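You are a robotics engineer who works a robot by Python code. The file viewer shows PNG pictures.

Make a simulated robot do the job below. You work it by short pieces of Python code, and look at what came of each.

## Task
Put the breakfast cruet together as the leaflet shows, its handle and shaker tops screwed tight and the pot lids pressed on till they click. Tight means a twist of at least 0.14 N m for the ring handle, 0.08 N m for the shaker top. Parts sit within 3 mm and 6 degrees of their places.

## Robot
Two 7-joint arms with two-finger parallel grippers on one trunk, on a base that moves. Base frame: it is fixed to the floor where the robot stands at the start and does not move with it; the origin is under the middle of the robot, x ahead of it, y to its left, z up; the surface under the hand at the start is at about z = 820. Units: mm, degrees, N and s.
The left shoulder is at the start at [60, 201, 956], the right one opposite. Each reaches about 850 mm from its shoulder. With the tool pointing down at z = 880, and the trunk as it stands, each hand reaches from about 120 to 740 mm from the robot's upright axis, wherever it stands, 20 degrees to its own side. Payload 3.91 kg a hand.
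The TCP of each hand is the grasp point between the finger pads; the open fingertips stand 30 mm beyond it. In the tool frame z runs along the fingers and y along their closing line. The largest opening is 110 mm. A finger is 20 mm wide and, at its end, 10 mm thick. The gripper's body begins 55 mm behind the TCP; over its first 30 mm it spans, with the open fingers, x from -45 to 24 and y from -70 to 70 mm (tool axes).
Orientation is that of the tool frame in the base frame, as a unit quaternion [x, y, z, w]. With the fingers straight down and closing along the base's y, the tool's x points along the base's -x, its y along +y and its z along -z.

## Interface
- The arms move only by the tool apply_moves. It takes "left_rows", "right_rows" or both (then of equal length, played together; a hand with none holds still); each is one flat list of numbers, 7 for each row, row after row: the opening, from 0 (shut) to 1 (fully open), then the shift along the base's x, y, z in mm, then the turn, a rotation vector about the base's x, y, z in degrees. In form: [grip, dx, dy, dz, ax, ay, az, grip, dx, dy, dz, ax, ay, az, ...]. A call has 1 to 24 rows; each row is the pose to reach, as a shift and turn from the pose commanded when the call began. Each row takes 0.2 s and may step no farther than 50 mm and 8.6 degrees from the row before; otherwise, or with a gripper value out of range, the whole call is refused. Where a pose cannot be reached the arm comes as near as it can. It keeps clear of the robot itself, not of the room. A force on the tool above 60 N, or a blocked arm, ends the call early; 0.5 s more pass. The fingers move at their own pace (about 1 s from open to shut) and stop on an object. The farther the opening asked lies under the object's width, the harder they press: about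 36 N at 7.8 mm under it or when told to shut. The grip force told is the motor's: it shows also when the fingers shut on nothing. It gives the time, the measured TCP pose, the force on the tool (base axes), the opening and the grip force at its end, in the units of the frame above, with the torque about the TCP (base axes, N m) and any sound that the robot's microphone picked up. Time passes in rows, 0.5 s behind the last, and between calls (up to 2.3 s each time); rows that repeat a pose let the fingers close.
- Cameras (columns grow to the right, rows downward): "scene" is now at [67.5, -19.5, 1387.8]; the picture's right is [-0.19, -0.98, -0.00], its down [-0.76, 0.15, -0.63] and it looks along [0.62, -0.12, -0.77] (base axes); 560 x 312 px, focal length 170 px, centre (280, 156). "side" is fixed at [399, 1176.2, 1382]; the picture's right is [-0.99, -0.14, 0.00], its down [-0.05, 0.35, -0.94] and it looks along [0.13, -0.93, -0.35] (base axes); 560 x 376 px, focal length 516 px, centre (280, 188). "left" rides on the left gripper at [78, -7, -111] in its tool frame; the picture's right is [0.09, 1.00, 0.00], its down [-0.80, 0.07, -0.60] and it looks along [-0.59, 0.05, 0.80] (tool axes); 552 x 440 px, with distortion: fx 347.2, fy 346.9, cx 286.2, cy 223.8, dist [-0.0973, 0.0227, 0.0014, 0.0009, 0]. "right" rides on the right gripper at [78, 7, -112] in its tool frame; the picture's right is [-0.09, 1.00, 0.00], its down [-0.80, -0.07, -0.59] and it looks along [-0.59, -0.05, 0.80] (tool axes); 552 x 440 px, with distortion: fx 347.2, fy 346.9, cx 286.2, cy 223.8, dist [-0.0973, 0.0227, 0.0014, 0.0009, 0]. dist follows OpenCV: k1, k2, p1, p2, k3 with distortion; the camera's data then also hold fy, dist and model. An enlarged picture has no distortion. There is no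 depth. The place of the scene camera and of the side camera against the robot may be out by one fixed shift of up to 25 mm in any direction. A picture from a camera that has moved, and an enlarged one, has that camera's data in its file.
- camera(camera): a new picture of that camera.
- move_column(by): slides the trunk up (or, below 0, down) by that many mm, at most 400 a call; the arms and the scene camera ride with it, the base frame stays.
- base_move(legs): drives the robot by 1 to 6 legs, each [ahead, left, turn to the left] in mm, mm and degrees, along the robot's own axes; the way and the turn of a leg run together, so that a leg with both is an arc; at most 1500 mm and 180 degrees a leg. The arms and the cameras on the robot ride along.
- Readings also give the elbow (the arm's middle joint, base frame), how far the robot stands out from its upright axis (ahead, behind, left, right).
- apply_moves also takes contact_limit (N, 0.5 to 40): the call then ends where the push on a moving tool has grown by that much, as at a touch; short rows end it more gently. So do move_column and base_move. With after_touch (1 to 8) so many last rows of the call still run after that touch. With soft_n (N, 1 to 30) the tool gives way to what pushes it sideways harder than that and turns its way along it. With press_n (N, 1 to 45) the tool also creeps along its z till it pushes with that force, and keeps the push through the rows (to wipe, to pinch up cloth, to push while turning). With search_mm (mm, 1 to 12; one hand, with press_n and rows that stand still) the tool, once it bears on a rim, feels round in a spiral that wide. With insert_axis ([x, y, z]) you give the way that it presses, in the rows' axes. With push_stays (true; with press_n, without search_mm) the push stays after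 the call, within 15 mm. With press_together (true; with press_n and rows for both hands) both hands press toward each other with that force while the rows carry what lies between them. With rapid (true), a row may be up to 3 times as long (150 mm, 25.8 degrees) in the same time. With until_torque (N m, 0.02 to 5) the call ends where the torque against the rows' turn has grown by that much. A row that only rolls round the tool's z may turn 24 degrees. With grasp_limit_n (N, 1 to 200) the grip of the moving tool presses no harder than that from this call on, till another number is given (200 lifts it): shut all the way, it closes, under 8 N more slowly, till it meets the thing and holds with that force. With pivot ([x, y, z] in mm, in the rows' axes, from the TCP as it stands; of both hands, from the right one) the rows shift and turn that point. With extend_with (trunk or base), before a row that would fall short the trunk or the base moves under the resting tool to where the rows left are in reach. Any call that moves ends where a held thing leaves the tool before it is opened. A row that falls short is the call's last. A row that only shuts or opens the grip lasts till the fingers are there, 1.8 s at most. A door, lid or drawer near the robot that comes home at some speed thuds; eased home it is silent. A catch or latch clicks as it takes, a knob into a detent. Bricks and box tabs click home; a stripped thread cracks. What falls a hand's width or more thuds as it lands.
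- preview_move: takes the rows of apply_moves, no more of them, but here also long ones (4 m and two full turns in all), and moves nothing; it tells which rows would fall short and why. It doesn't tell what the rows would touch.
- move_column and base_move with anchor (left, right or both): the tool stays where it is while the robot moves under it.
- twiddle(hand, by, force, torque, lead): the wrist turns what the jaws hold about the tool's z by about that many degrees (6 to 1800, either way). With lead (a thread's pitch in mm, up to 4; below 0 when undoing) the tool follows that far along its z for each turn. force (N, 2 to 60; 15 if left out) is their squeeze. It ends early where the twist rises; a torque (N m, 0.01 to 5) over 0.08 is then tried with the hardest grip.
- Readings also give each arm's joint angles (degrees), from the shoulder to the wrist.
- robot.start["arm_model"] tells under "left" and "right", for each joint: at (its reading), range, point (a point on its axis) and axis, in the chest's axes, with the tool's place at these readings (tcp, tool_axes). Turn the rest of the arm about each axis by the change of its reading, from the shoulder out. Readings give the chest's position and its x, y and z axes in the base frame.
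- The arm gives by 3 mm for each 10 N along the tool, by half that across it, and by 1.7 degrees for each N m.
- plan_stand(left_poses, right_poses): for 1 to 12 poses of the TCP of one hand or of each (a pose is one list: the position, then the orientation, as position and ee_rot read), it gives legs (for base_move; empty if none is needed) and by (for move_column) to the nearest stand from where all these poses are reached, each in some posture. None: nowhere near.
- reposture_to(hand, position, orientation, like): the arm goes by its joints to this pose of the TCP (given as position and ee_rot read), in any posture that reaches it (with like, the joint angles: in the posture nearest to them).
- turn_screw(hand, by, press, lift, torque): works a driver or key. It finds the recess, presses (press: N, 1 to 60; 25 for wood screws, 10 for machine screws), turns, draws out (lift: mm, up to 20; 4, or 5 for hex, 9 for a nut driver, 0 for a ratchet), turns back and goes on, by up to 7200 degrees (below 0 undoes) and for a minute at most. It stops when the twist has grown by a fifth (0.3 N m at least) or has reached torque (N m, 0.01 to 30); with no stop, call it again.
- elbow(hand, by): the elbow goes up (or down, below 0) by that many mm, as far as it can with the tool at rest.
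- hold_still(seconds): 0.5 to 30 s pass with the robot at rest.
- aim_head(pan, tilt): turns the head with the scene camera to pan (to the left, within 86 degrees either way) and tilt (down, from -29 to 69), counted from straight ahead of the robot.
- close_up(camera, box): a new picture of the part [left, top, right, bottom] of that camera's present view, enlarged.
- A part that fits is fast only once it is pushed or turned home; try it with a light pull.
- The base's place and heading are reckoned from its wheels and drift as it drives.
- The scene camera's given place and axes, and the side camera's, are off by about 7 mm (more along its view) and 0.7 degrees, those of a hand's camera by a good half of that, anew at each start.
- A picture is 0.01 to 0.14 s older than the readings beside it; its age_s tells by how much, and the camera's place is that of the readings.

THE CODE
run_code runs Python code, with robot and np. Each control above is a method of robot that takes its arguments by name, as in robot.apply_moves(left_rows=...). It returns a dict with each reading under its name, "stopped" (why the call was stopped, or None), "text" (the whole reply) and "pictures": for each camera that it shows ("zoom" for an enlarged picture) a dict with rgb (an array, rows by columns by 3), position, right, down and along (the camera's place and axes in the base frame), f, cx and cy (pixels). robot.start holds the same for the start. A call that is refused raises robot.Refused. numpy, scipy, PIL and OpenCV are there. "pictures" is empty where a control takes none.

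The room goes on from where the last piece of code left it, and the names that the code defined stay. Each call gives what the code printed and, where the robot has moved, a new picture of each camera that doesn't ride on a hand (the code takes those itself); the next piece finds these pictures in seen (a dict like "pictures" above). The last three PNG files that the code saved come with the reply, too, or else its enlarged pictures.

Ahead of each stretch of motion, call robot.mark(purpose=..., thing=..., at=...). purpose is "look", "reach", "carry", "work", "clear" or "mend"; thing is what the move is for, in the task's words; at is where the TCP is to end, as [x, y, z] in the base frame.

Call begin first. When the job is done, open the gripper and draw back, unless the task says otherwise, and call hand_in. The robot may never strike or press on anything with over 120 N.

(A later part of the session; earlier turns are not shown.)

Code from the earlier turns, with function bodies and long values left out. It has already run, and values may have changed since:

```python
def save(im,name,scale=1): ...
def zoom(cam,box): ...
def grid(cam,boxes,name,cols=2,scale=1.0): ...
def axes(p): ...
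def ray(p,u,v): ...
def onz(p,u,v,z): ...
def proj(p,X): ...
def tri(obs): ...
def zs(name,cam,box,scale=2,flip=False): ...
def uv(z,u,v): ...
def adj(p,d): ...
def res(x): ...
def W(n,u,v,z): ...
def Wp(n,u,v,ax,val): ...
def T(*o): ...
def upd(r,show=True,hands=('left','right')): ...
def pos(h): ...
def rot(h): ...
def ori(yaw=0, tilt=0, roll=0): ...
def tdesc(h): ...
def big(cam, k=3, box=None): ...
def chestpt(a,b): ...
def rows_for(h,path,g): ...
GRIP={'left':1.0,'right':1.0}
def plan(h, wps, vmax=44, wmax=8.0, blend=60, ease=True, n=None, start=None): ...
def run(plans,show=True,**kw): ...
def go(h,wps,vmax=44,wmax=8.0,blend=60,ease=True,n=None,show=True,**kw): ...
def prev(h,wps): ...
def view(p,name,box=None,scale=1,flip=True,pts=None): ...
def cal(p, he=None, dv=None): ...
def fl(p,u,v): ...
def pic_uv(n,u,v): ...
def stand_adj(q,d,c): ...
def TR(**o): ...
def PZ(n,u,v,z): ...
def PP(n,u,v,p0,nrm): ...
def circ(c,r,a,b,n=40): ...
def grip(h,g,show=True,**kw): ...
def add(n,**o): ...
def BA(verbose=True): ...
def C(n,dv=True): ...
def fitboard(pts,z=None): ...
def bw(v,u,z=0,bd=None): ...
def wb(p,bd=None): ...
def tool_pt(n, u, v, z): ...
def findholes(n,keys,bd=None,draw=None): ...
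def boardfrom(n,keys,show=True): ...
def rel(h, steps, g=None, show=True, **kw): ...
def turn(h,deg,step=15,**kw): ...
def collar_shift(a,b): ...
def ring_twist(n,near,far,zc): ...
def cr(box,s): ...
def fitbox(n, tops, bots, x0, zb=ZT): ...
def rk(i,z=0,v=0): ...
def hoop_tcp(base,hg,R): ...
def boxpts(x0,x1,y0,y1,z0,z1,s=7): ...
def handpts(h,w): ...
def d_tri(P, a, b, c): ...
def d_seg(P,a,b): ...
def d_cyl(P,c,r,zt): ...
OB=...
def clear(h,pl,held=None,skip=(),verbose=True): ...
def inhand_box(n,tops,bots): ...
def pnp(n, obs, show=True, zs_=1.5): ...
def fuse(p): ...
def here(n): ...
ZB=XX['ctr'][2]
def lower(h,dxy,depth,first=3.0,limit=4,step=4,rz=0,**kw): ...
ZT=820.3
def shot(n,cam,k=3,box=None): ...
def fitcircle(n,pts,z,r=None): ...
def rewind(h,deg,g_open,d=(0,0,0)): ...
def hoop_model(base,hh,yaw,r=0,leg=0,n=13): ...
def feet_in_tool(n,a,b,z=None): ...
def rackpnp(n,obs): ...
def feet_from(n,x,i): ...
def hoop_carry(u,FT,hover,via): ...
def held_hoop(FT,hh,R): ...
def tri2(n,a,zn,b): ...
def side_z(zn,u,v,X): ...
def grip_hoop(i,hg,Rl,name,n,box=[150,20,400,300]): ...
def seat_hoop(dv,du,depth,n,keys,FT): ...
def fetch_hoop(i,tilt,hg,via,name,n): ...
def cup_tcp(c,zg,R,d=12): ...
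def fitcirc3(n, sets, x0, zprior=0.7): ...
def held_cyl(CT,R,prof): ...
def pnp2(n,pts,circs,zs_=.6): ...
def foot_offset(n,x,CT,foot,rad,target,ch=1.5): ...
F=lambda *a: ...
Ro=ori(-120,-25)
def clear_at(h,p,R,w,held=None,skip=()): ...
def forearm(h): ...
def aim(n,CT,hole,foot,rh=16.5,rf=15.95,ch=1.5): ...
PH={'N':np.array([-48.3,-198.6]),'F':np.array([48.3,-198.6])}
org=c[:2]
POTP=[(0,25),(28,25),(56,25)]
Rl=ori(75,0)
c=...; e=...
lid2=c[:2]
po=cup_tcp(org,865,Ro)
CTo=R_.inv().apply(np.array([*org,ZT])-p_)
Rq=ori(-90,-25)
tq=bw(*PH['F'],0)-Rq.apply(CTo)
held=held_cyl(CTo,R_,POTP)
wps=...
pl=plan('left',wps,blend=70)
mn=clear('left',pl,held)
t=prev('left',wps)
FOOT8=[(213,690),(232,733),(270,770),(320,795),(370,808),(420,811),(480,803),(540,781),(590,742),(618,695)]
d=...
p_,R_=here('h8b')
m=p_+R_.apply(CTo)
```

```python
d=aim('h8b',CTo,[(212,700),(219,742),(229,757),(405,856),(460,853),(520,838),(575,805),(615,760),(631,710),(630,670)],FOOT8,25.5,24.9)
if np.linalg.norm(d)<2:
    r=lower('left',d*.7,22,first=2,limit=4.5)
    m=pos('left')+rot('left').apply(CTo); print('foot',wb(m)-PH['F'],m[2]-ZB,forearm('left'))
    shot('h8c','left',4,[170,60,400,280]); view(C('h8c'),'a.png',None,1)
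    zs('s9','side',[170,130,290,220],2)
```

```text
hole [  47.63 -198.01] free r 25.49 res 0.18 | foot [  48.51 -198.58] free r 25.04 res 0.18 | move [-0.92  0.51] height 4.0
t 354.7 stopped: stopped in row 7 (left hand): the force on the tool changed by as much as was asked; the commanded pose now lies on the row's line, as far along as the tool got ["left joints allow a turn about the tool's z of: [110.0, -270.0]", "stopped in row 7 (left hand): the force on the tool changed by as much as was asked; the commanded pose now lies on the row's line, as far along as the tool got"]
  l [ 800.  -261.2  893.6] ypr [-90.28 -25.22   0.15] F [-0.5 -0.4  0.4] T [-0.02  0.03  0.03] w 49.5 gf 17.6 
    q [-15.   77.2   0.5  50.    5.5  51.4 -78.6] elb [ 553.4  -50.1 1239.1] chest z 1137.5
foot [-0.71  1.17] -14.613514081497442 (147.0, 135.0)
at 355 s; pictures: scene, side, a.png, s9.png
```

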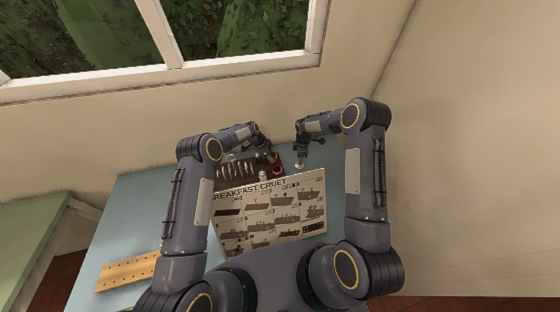

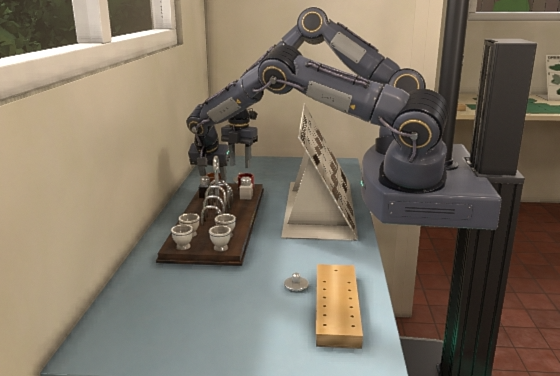

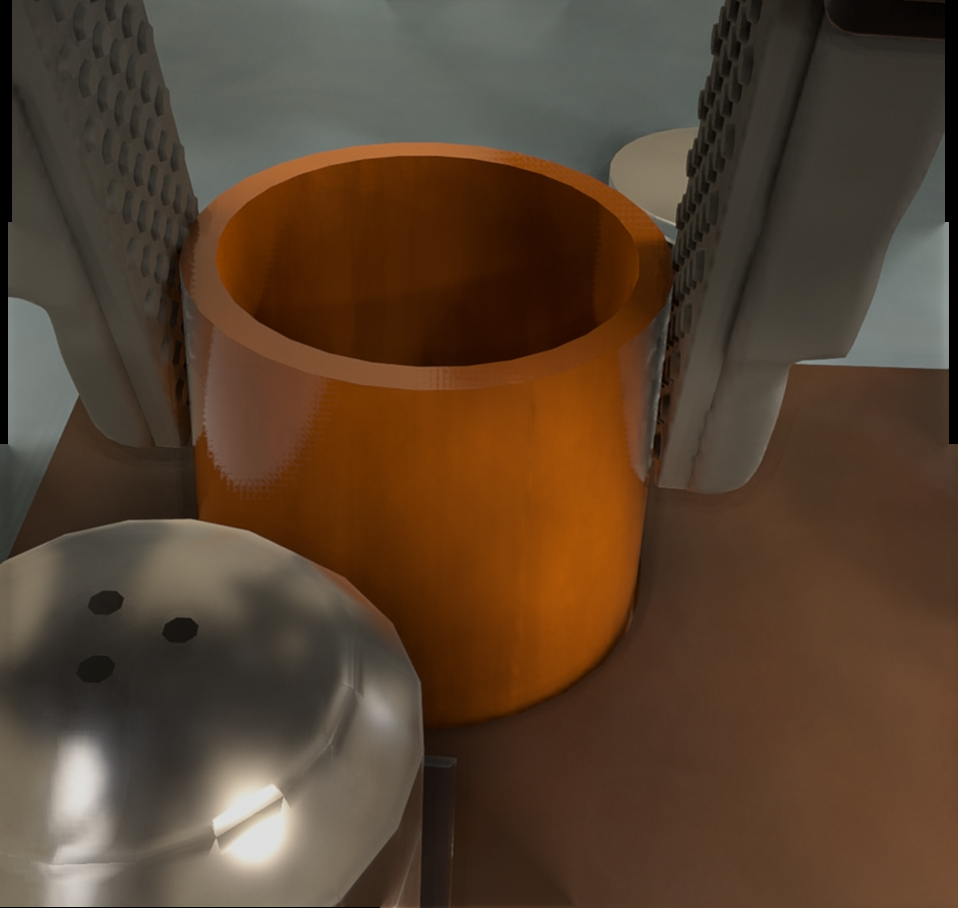

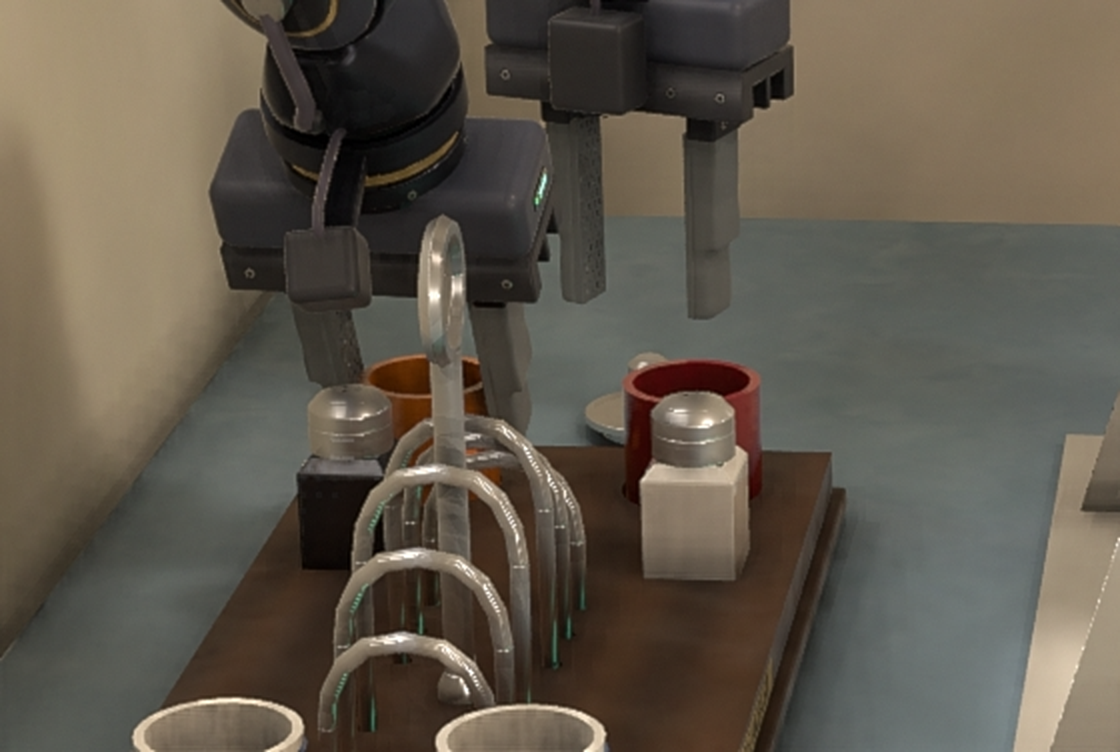

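```python
OB['orgP']=(tuple(bw(*PH['F'])[:2]),25,889)
lid1=np.array([493.8,227.1]); Rl1=ori(-70,0)
p0=pos('left')
wps=[(p0+[0,0,85],None,.58),(bw(-62,-125,160),ori(-88,-20),.52),(bw(-78,30,155),ori(-82,-13),.46),(np.r_[lid1+[45,-45],975],ori(-72,-2),.38),(np.r_[lid1,905],Rl1,.36)]
g0=GRIP['left']; GRIP['left']=.58
pl=plan('left',wps,blend=70); mn=clear('left',pl,skip=('orgP',)); t=prev('left',wps); print(t[:100]); GRIP['left']=g0
if mn>15 and t.startswith('every'):
    robot.mark(purpose='clear',thing='orange pot',at=list(p0+[0,0,85]))
    grip('left',.58,show=False)
    robot.mark(purpose='reach',thing='pot lid',at=[*lid1,866])
    r=run({'left':pl})
    shot('l1','left',4,[130,40,440,300]); 
    view(C('l1'),'a.png',None,1,pts=np.vstack([circ([*lid1,828.5],25.9,[1,0,0],[0,1,0],16),[[*lid1,851.7]]]))
    shot('l2b','right',4,[130,40,440,300]); 
    view(C('l2b'),'b.png',None,.7,pts=np.vstack([circ([*lid2,828.5],25.9,[1,0,0],[0,1,0],16),[[*lid2,851.7]]]))
    zs('s9','side',[150,140,280,260],2)
```

```text
left 17 rows; near: {'leaflet': (28.3, 10), 'stem': (31.3, 7), 'ring': (21.6, 6), 'lid1': (26.0, 16), 'blackP': (37.1, 0), 'redP': (23.1, 0), 'b-1': (40.3, 0)}
every row is in reach
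t 360.0 stopped: None ["left joints allow a turn about the tool's z of: [110.0, -340.0]"]
  l [495.  226.7 904.7] ypr [-70.05  -0.09   0.07] F [-0.2  0.4 -0.3] T [0.01 0.01 0.  ] w 40.4 gf 0.0 
    q [  21.2   27.8  -23.2  118.1  -11.1   23.  -101. ] elb [ 386.4  164.  1398.3] chest z 1135.9
at 360 s; pictures: scene, side, a.png, b.png, s9.png
```

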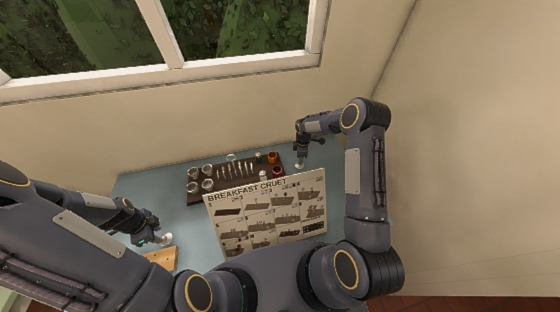

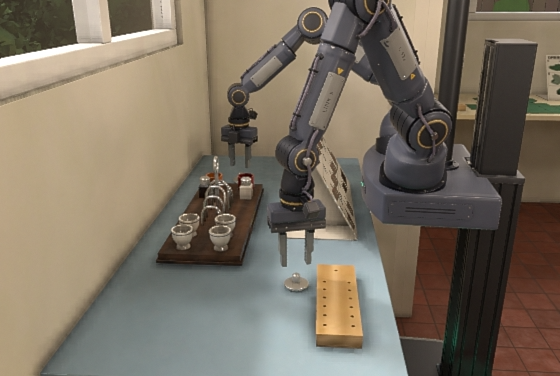

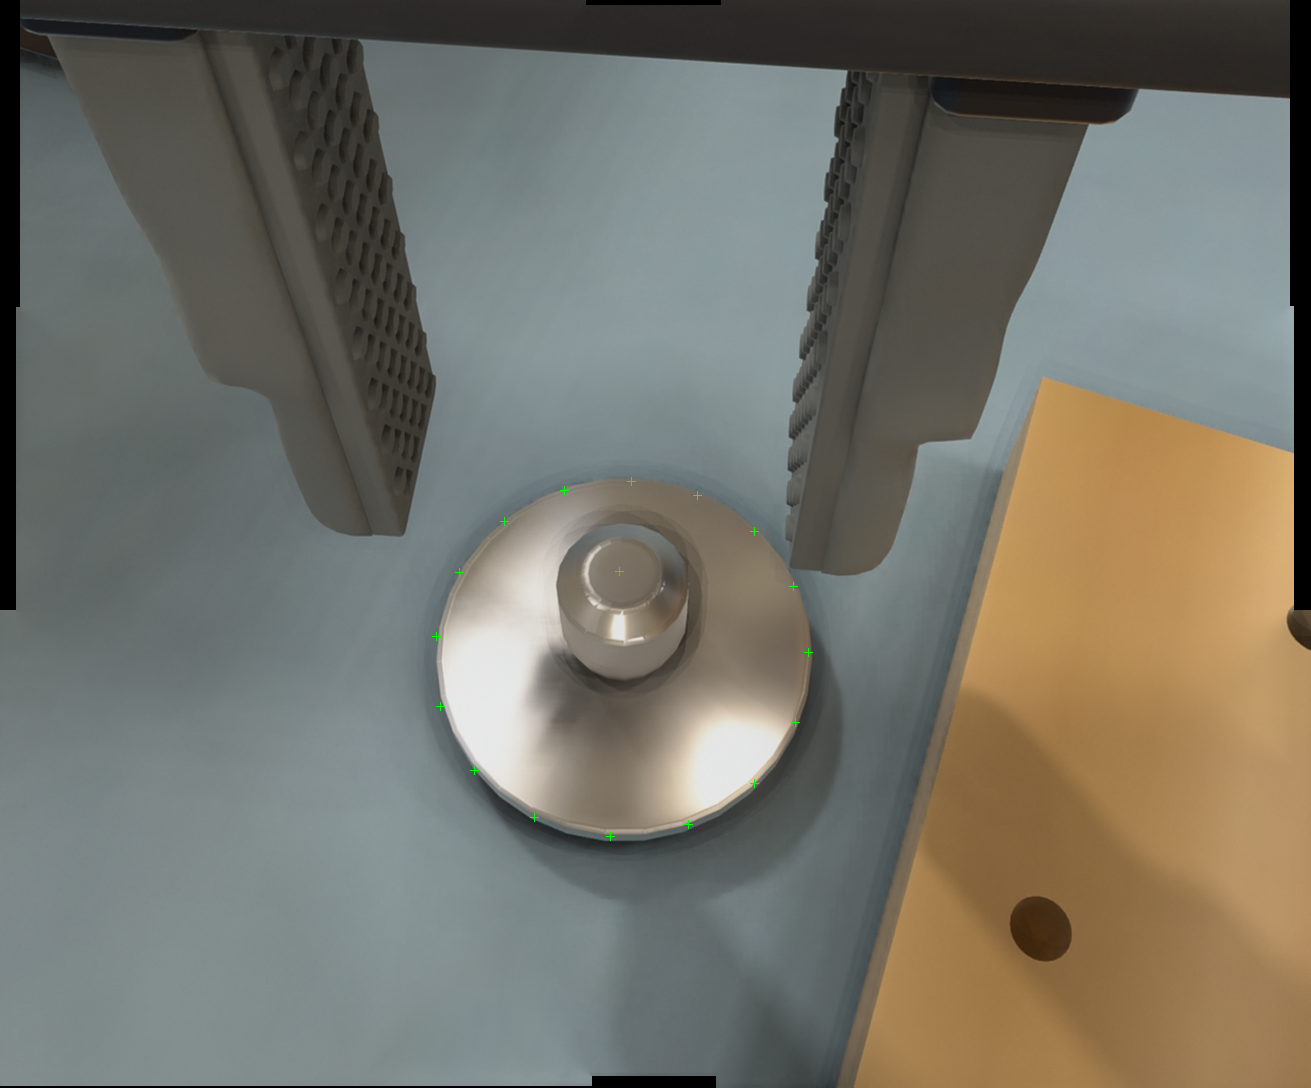

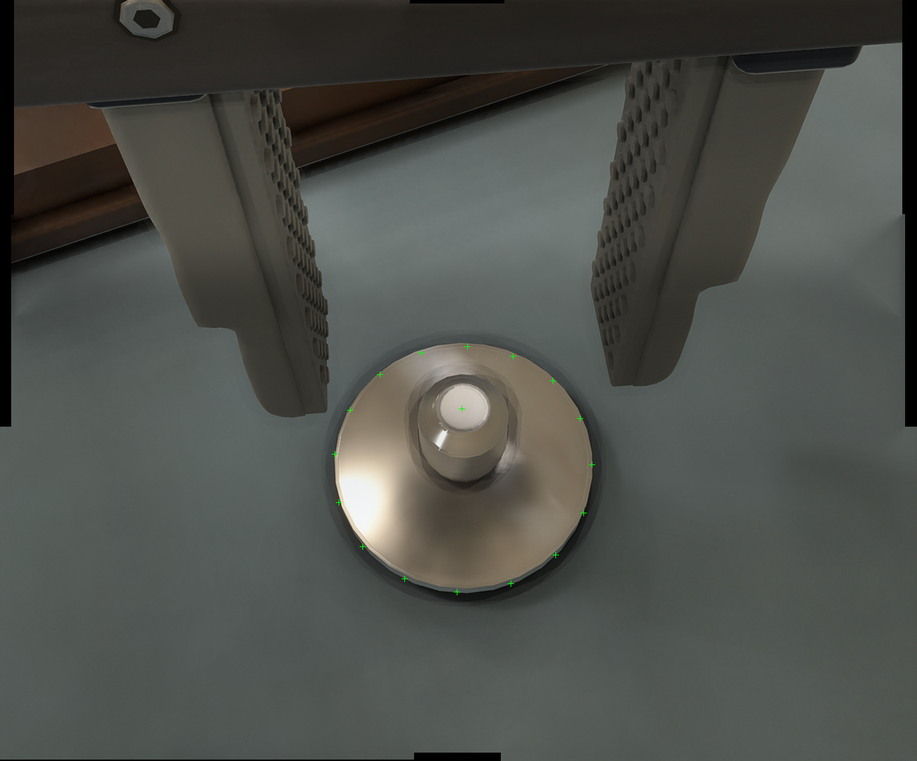

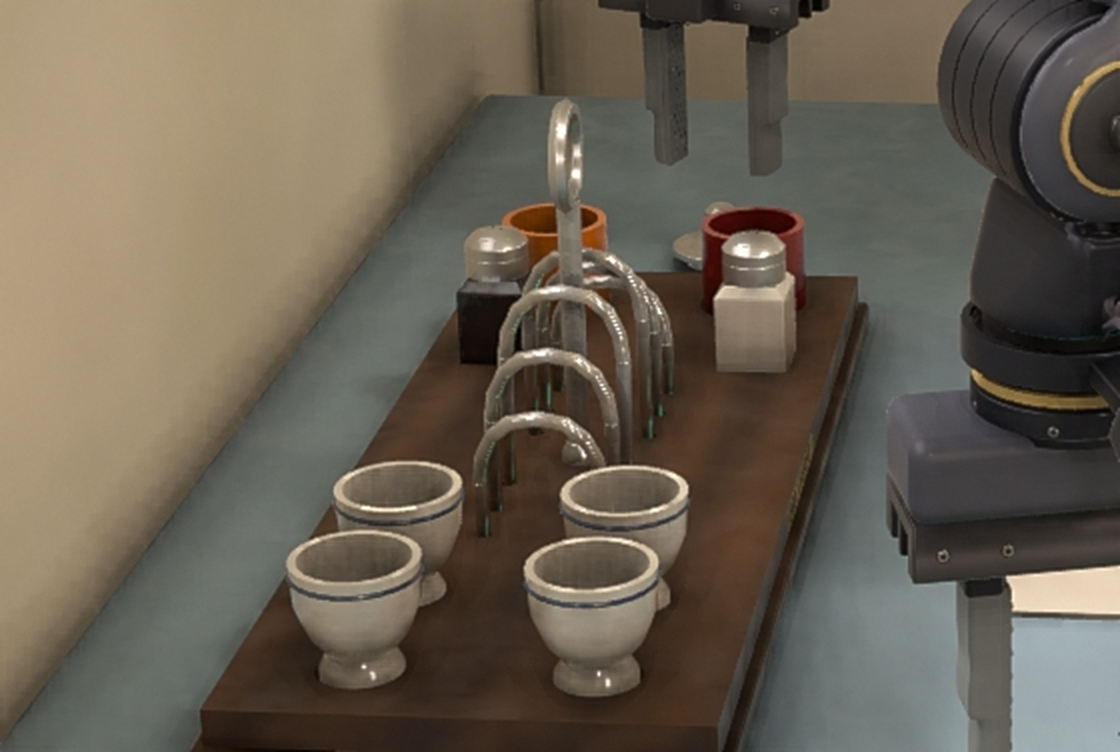

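```python
pp=np.r_[lid2+[.1,-.2],867.3]
robot.mark(purpose='reach',thing='pot lid',at=list(pp))
r=go('right',[(pp,Rl,.3)],vmax=20,show=False)
r=grip('right',0,grasp_limit_n=200)
shot('gl2','right',4,[150,40,420,260])
p_,R_=here('gl2'); LT=R_.inv().apply(np.array([*lid2,ZT])-p_); print('LT',LT); LT[1]=0
m=p_+R_.apply(LT)
view(C('gl2'),'a.png',None,1,pts=np.vstack([circ(m+[0,0,8.2],25.9,[1,0,0],[0,1,0],16),[m+[0,0,31.4]]]))
```

```text
t 361.6 stopped: None ["right joints allow a turn about the tool's z of: [280.0, -130.0]"]
  r [ 750.1 -410.7  867.1] ypr [74.79  0.18  0.14] F [-0.2  0.7  0. ] T [-0.02  0.    0.01] w 15.6 gf 35.7 
    q [  2.9  60.   -2.   75.7 -26.1  46.1 -60.2] elb [ 531.2 -466.6 1287.3] chest z 1135.9
LT [-1.07  0.65 46.75]
at 362 s; pictures: scene, side, a.png
```

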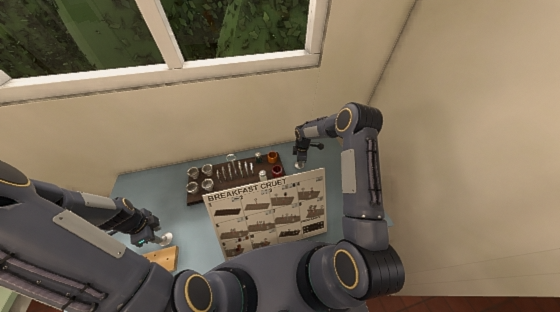

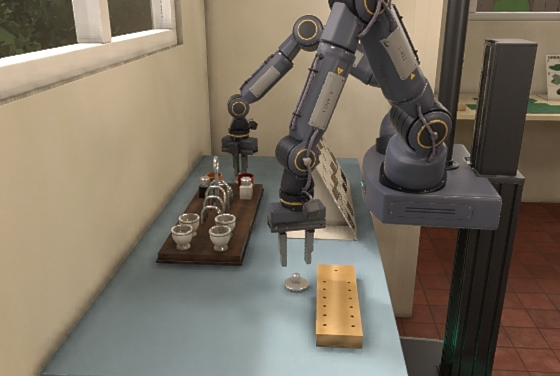

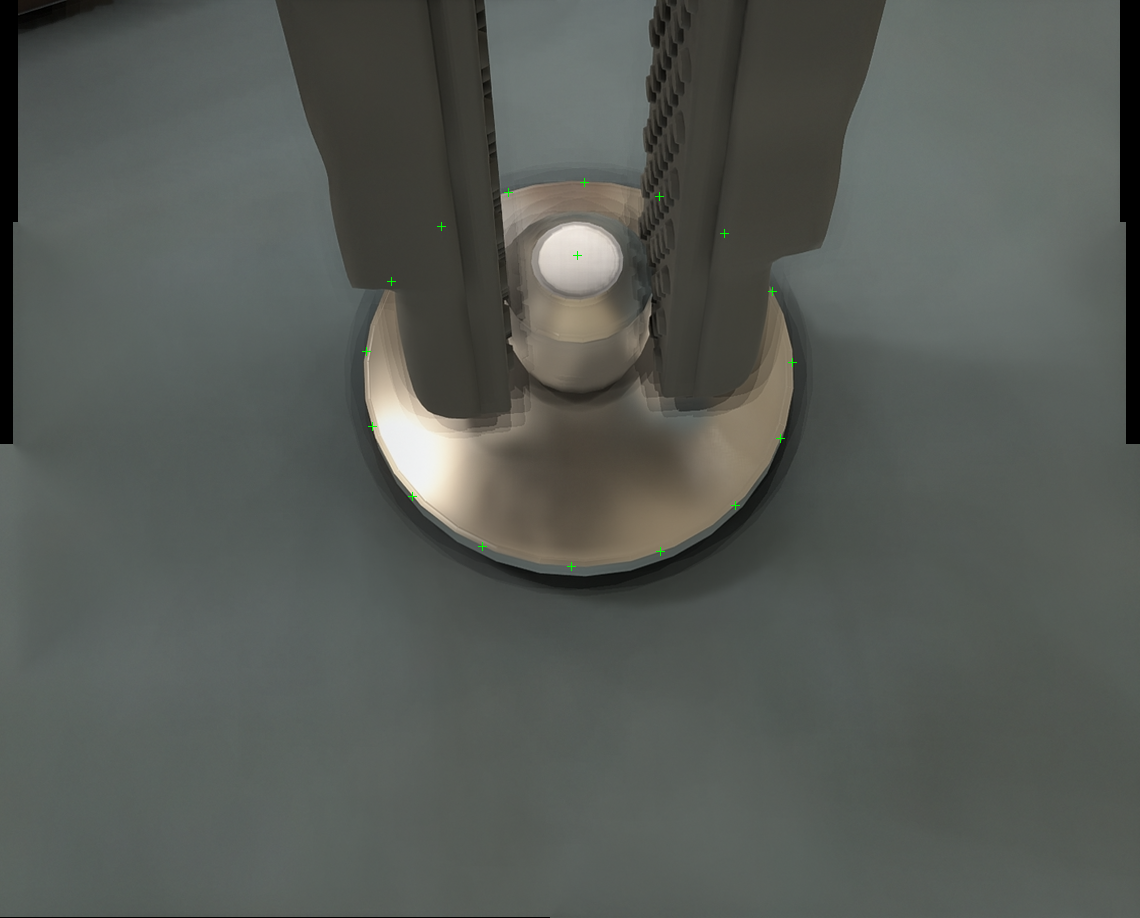

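```python
OB.pop('lid2'); ZP=888.9
LIDP=[(0,21),(5,26),(8,26)]
potF=bw(48.0,-198.3,ZP-ZB); tq=potF-Rl.apply(LT)
held=held_cyl(LT,R_,LIDP)
wps=[(p_+[4,12,78],Rl,None),(tq+[-8,-25,32],Rl,None),(tq+[0,0,20],Rl,None),(tq+[0,0,7],Rl,None)]
pl=plan('right',wps,blend=40); mn=clear('right',pl,held,skip=('orgP',)); clear('right',pl,held); t=prev('right',wps); print(t[:200])
if mn>15 and t.startswith('every'):
    robot.mark(purpose='carry',thing='pot lid',at=list(tq+[0,0,-5]))
    r=run({'right':pl})
    shot('hl2','right',4,[150,40,420,260])
    p_,R_=here('hl2'); m=p_+R_.apply(LT); print(m-potF)
    view(C('hl2'),'a.png',None,1,pts=np.vstack([circ(m+[0,0,8.2],25.9,[1,0,0],[0,1,0],16),circ(potF,25,[1,0,0],[0,1,0],16),circ(bw(48,-198.3),25.5,[1,0,0],[0,1,0],16)]))
    zs('s9','side',[190,150,235,185],2)
    z_=zs('sc9','scene',[250,135,300,175],2)
```

```text
right 7 rows; near: {'blackP': (32.3, 6)}
right 7 rows; near: {'blackP': (32.3, 6), 'orgP': (6.8, 6)}
every row is in reach
t 363.4 stopped: None ["right joints allow a turn about the tool's z of: [250.0, -130.0]"]
  r [ 799.1 -268.8  941.1] ypr [75.21 -0.2  -0.3 ] F [-0.1  0.1 -0.9] T [0.01 0.   0.04] w 15.6 gf 36.5 
    q [-11.9  65.7   1.   57.5 -23.1  62.7 -51.3] elb [ 540.1 -381.7 1290.9] chest z 1135.9
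[-0.95  1.82  5.64]
at 363 s; pictures: scene, side, a.png, s9.png, sc9.png
```

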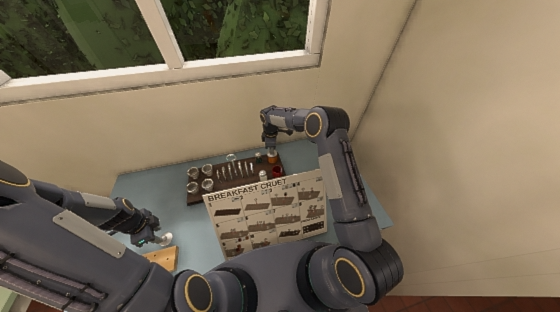

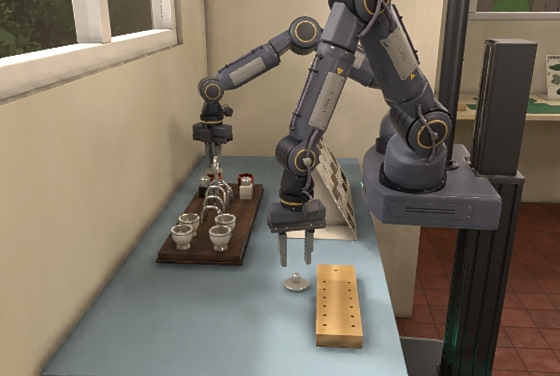

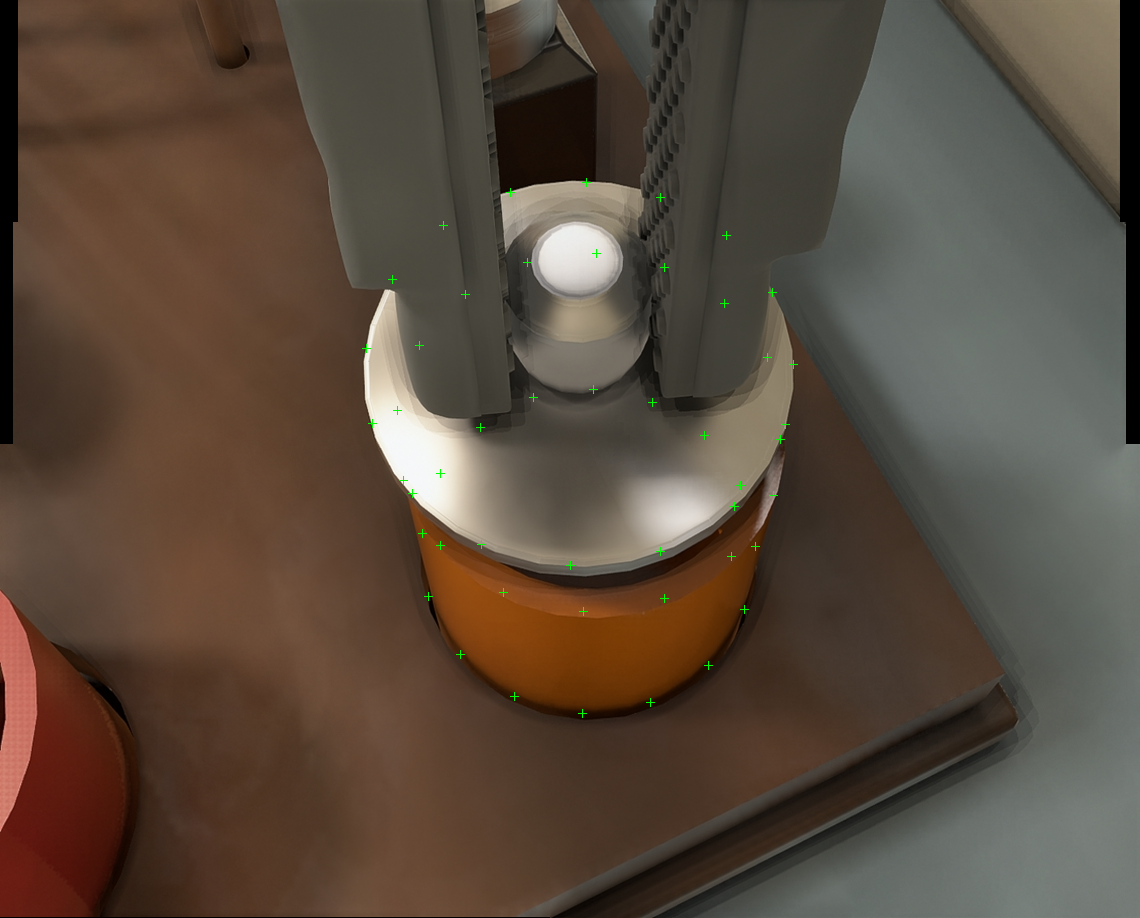

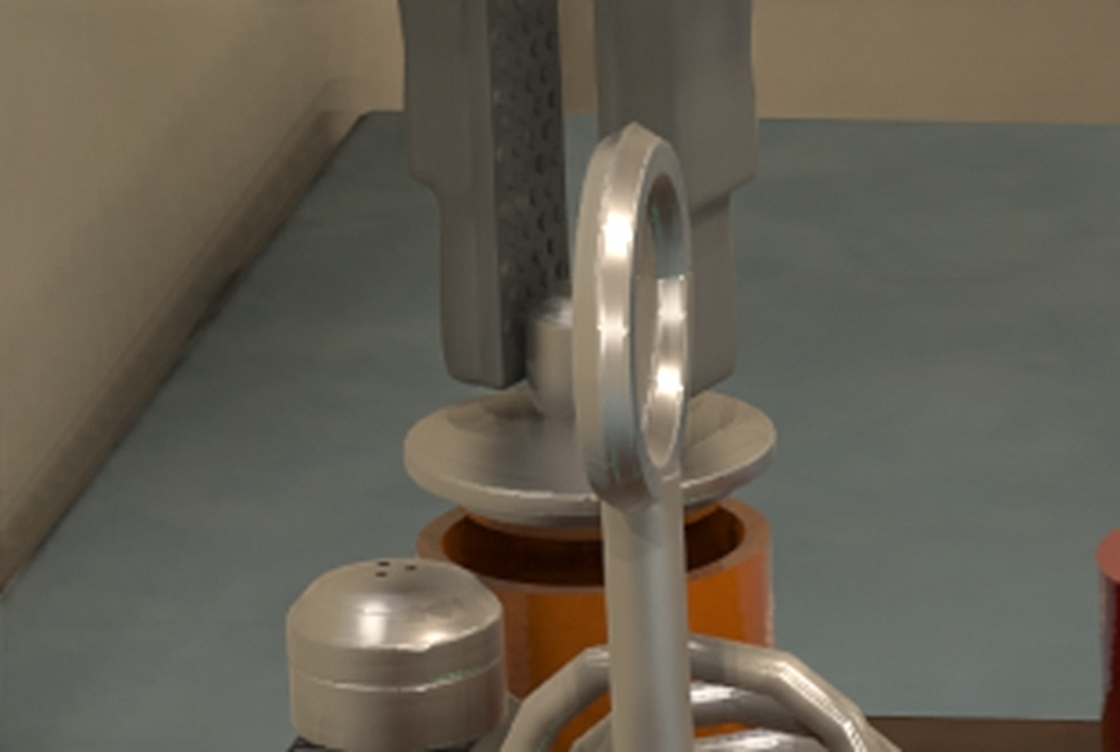

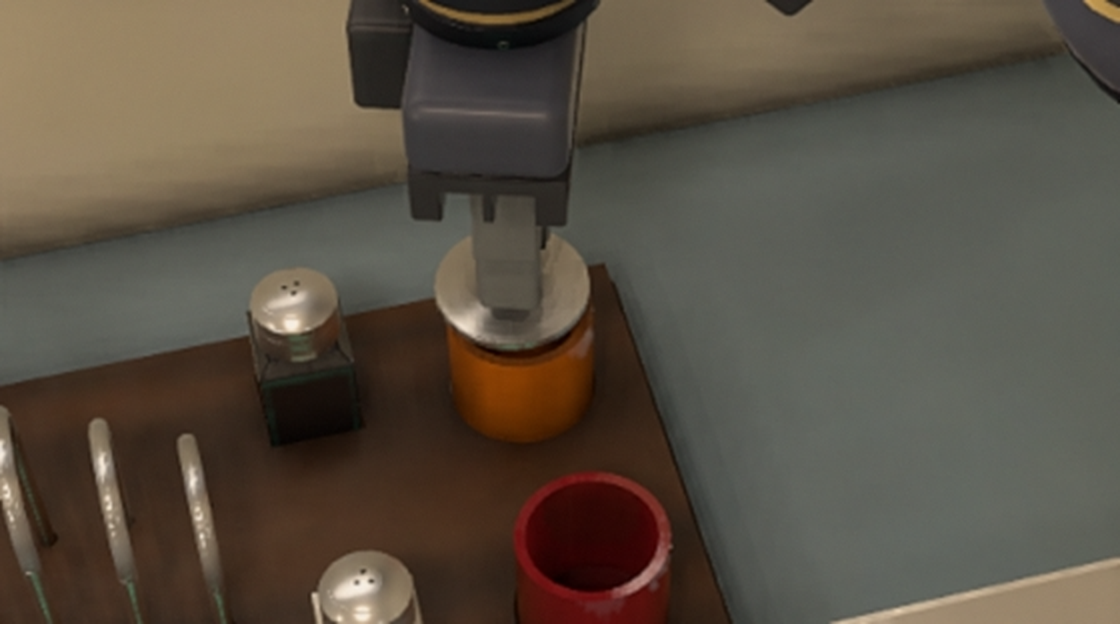

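```python
LIDPX=[(366,370),(374,428),(412,493),(480,545),(575,566),(660,551),(735,505),(780,438),(793,365),(585,181),(510,191)]
def aimlid(n,LT,pot,lid):
    p_,R_=here(n); m=p_+R_.apply(LT)
    a,e1=fitcircle(n,pot,ZP,25.0); b,e2=fitcircle(n,lid,m[2]+8.2,25.9); a2,_=fitcircle(n,pot,ZP); b2,_=fitcircle(n,lid,m[2]+8.2)
    d=a[:2]-b[:2]; print('pot',wb(a),'free r %.2f res %.2f'%(a2[2],e1),'lid',wb(b),'free r %.2f res %.2f'%(b2[2],e2),'move',d,'free',a2[:2]-b2[:2],'height %.1f'%(m[2]-ZP)); return d
d=aimlid('hl2',LT,[(410,500),(440,555),(480,587),(530,609),(590,617),(650,608),(700,586),(745,550),(775,500),(784,455)],LIDPX)
r=rel('right',[(d[0]*.9,d[1]*.9,-2.5)])
shot('hl2b','right',4,[150,40,420,260])
view(C('hl2b'),'a.png',[300,150,860,760],1.6)
zs('s9','side',[190,150,235,185],2)
z_=zs('sc9','scene',[250,135,300,175],2)
```

```text
pot [  47.65 -199.  ] free r 24.97 res 0.29 lid [  47.2  -196.43] free r 25.96 res 0.22 move [ 0.62 -2.53] free [ 0.59 -2.6 ] height 5.6
t 364.0 stopped: None ["right joints allow a turn about the tool's z of: [250.0, -130.0]"]
  r [ 800.2 -271.8  938.8] ypr [75.21 -0.2  -0.3 ] F [-0.7  0.6 -0.2] T [ 0.02  0.03 -0.02] w 15.6 gf 35.9 
    q [-11.4  65.9   1.   57.3 -23.2  62.6 -51.7] elb [ 541.2 -383.8 1286.8] chest z 1135.9
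at 364 s; pictures: scene, side, a.png, s9.png, sc9.png
```

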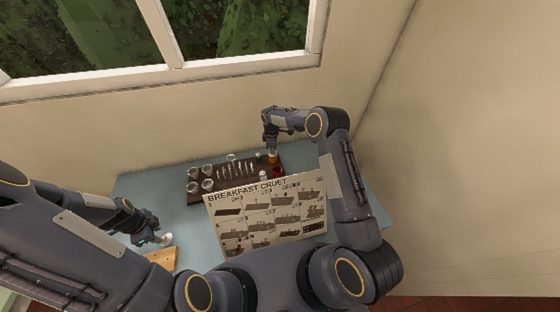

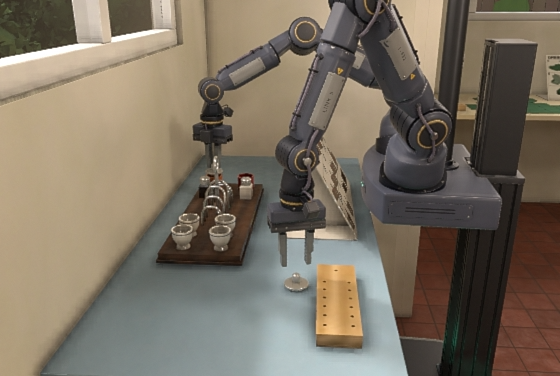

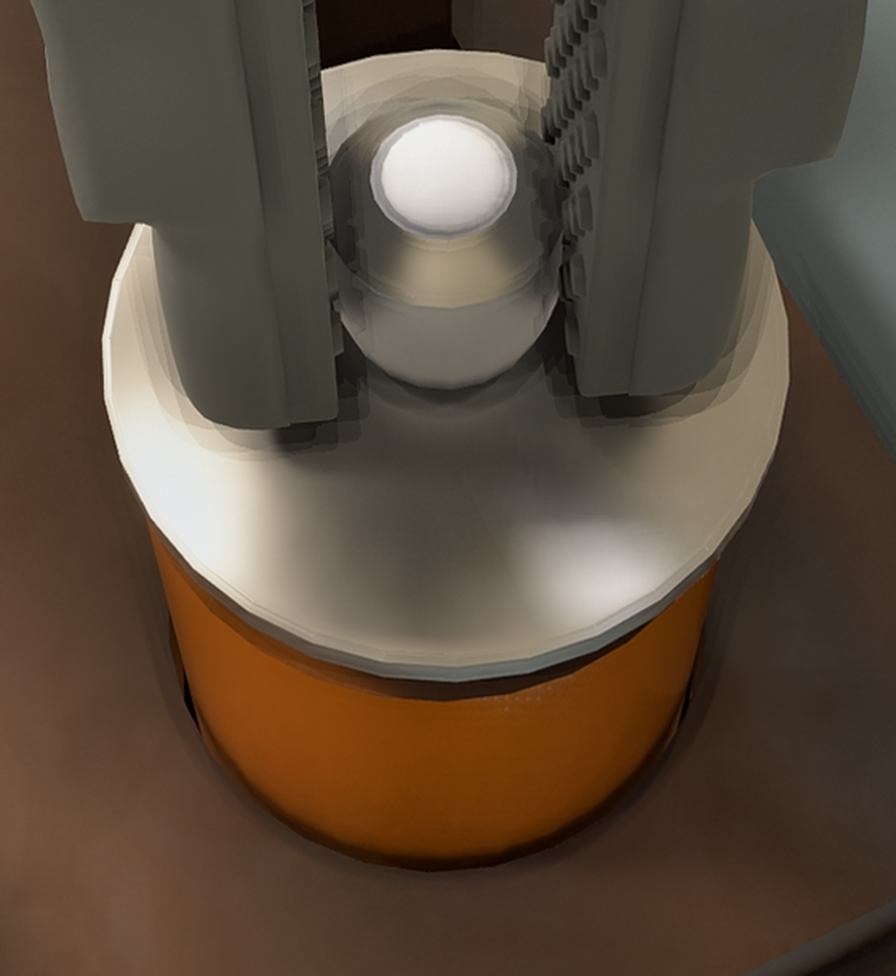

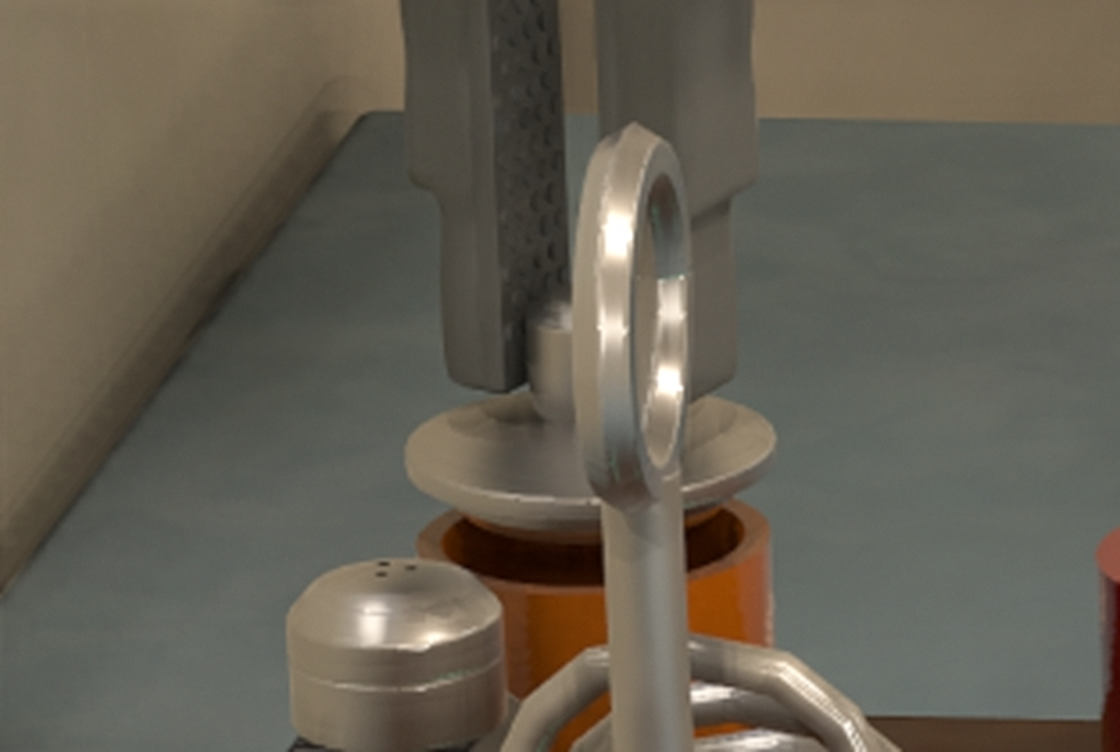

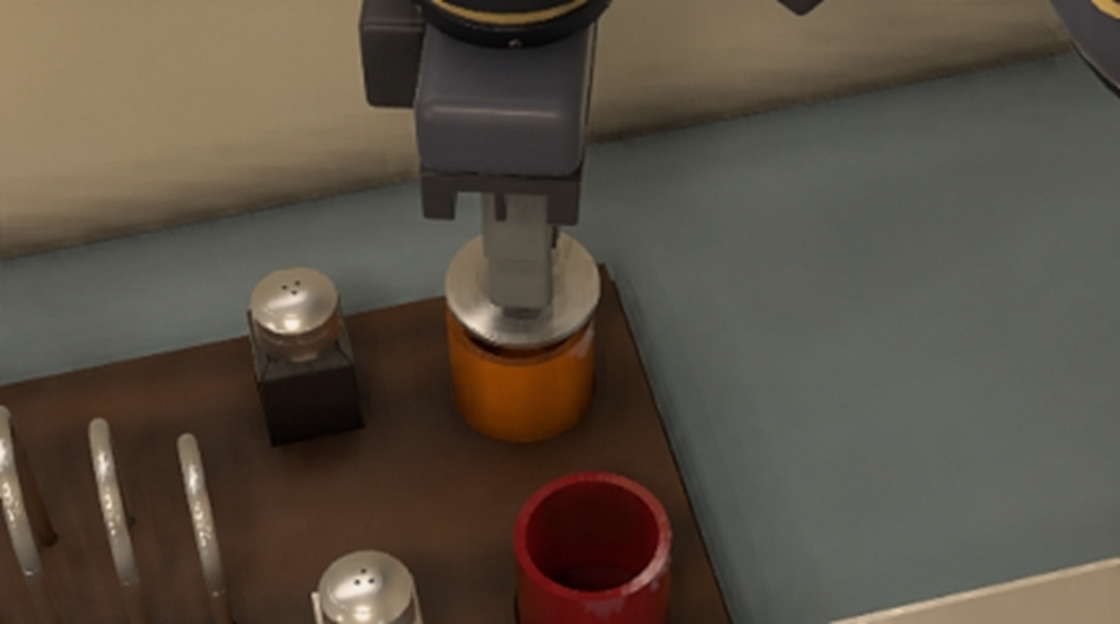

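```python
f=cr([300,150],1.6)
d=aimlid('hl2b',LT,F((160,545),(200,600),(260,650),(330,683),(400,698),(450,700),(520,691),(590,667),(650,628),(700,578)),LIDPX)
if np.linalg.norm(d)<1.6:
    r=lower('right',d*.6,12,first=1.5,limit=4,step=2)
    print(r['text'][:900])
    m=pos('right')+rot('right').apply(LT); print('plug bottom vs rim',m[2]-ZP)
    shot('hl2c','right',4,[150,40,420,260]); view(C('hl2c'),'a.png',[300,150,860,760],1.6)
    zs('s9','side',[190,150,235,185],2)
```

```text
pot [  48.31 -199.08] free r 25.34 res 0.14 lid [  48.5  -199.87] free r 25.96 res 0.22 move [-0.25  0.78] free [-0.11  1.11] height 3.6
t 366.0 stopped: None ["right joints allow a turn about the tool's z of: [250.0, -130.0]", 'heard: snap']
  r [ 798.7 -271.9  929.5] ypr [75.21 -0.2  -0.3 ] F [ 0.6 -0.2  1.9] T [-0.04  0.07  0.  ] w 15.6 gf 36.1 
    q [-11.3  66.9   0.9  57.4 -23.3  61.5 -51.5] elb [ 545.4 -384.8 1284.3] chest z 1135.9
time: 366.0
left_position: [494.8, 227.2, 904.5]
left_ee_rot: [0.574, 0.819, 0.0, 0.001]
left_contact_force: [0.2, 0.1, -0.2]
left_wrist_torque: [-0.03, 0.01, 0.02]
left_width: 40.4
left_finger_force: 0.1
left_joint angles: [21.2, 27.8, -23.2, 118.1, -11.1, 23.0, -101.0]
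left_elbow: [386.4, 164.0, 1398.3]
right_position: [798.7, -271.9, 929.5]
right_ee_rot: [-0.61, 0.792, -0.001, 0.003]
right_contact_force: [0.6, -0.2, 1.9]
right_wrist_torque: [-0.04, 0.07, 0.0]
right_width: 15.6
right_finger_force: 36.1
right_joint angles: [-11.3, 66.9, 0.9, 57.4, -23.3, 61.5, -51.5]
right_elbow: [545.4, -384.8, 1284.3]
right joints allow a turn about the tool's z of: [250.0, -130.0]
trunk travel left (down, up): [-581.0, 9.0]
robot x, y, heading: [178.3, -192.4, 0.1]
stands out: [680.0, 287.0, 519.0, 287.0]
chest position: [181.2, -193.2, 1135.9]
chest axes: [[1.0, -0.0002, -0.0021], [0.0002, 1.0, -0.0
plug bottom vs rim -6.14208493944011
at 366 s; pictures: scene, side, a.png, s9.png
```

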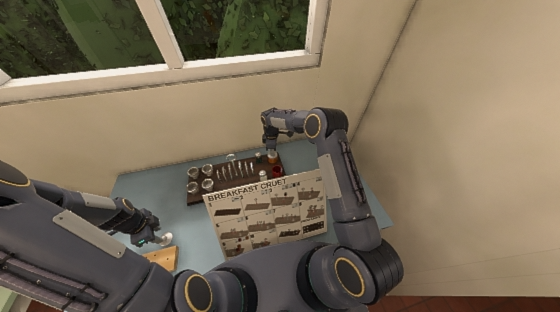

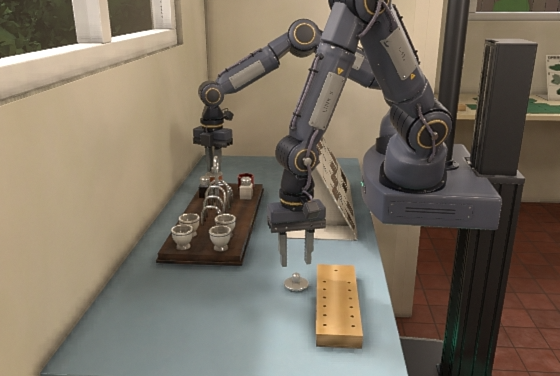

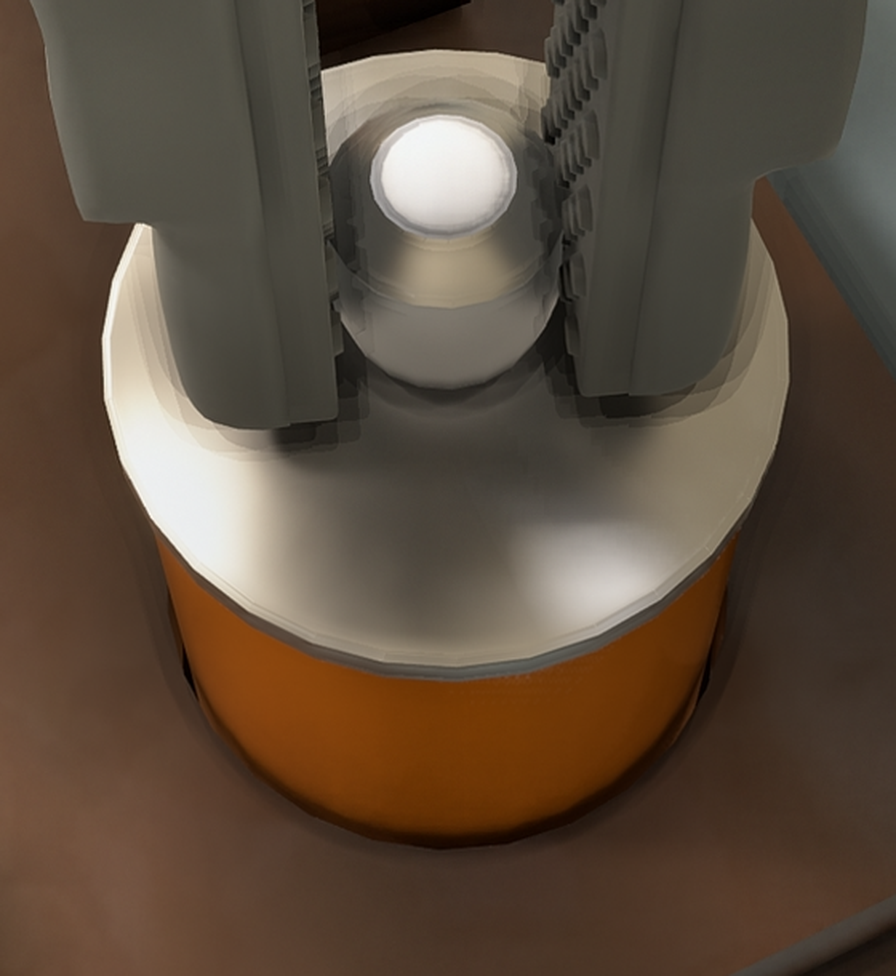

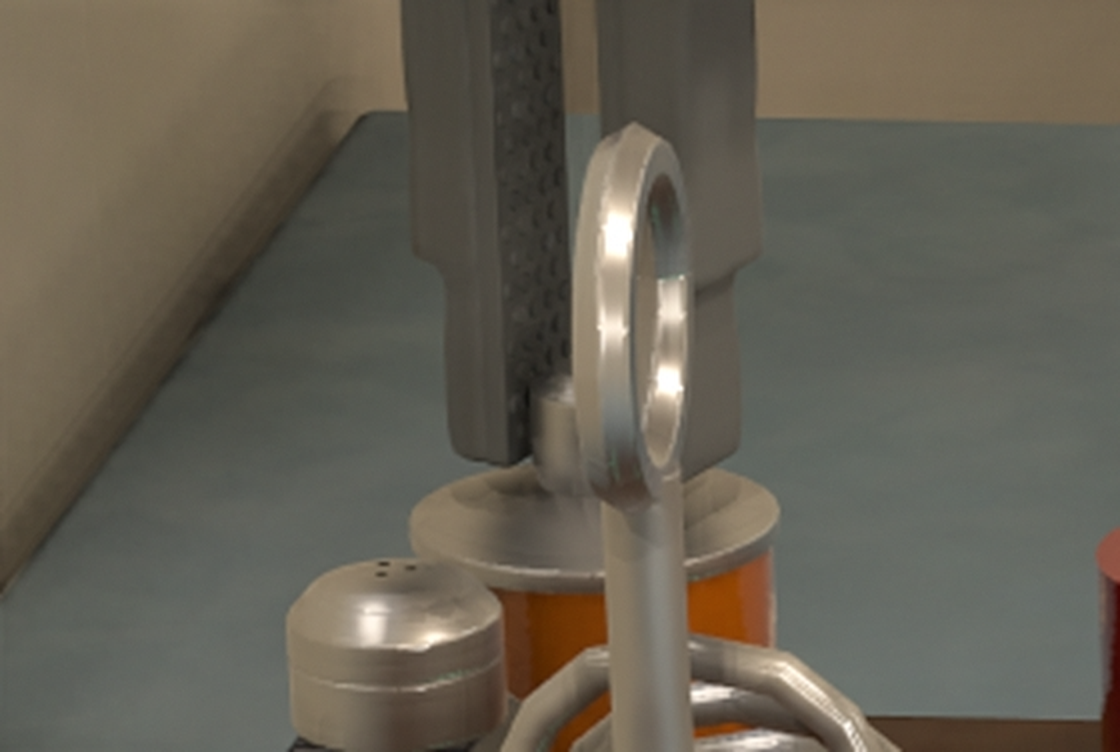

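```python
robot.mark(purpose='work',thing='pot lid',at=list(pos('right')))
z0=pos('right')[2]
r=rel('right',[(0,0,0)]*5,press_n=15)
print([l for l in r['text'].split('\n') if 'heard' in l or 'press' in l or 'mean' in l])
zs('s8','side',[190,150,235,185],1)
z1=pos('right')[2]; print(z0,z1)
r=rel('right',[(0,0,2.5),(0,0,5)],contact_limit=5)
print([l for l in r['text'].split('\n') if 'heard' in l or 'mean' in l]); print(pos('right')[2]-z0)
shot('hl2d','right',4,[150,40,420,260]); view(C('hl2d'),'a.png',[300,150,860,760],1.6)
zs('s9','side',[190,150,235,185],2)
```

```text
t 367.2 stopped: None ["right joints allow a turn about the tool's z of: [250.0, -130.0]"]
  r [ 800.3 -270.7  929.4] ypr [75.21 -0.29 -0.37] F [-2.1 -1.2 14.3] T [-0.04  0.12 -0.02] w 15.6 gf 36.1 
    q [-11.2  67.3   0.9  56.7 -23.3  61.8 -51.6] elb [ 548.5 -385.  1281.2] chest z 1137.5
['left_mean force: [-0.19, 0.18, 0.03]', 'right_mean force: [-1.3, -0.75, 12.45]']
929.5738659726771 929.4
t 367.8 stopped: None ["right joints allow a turn about the tool's z of: [250.0, -130.0]"]
  r [ 800.3 -270.8  929.4] ypr [75.37 -0.36 -0.28] F [-0.5  1.1  6.5] T [ 0.04  0.   -0.04] w 15.6 gf 36.0 
    q [-11.2  67.    0.9  57.1 -23.2  61.6 -51.6] elb [ 546.5 -383.7 1281.1] chest z 1134.9
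[]
-0.17386597267716297
at 368 s; pictures: scene, side, s8.png, a.png, s9.png
```

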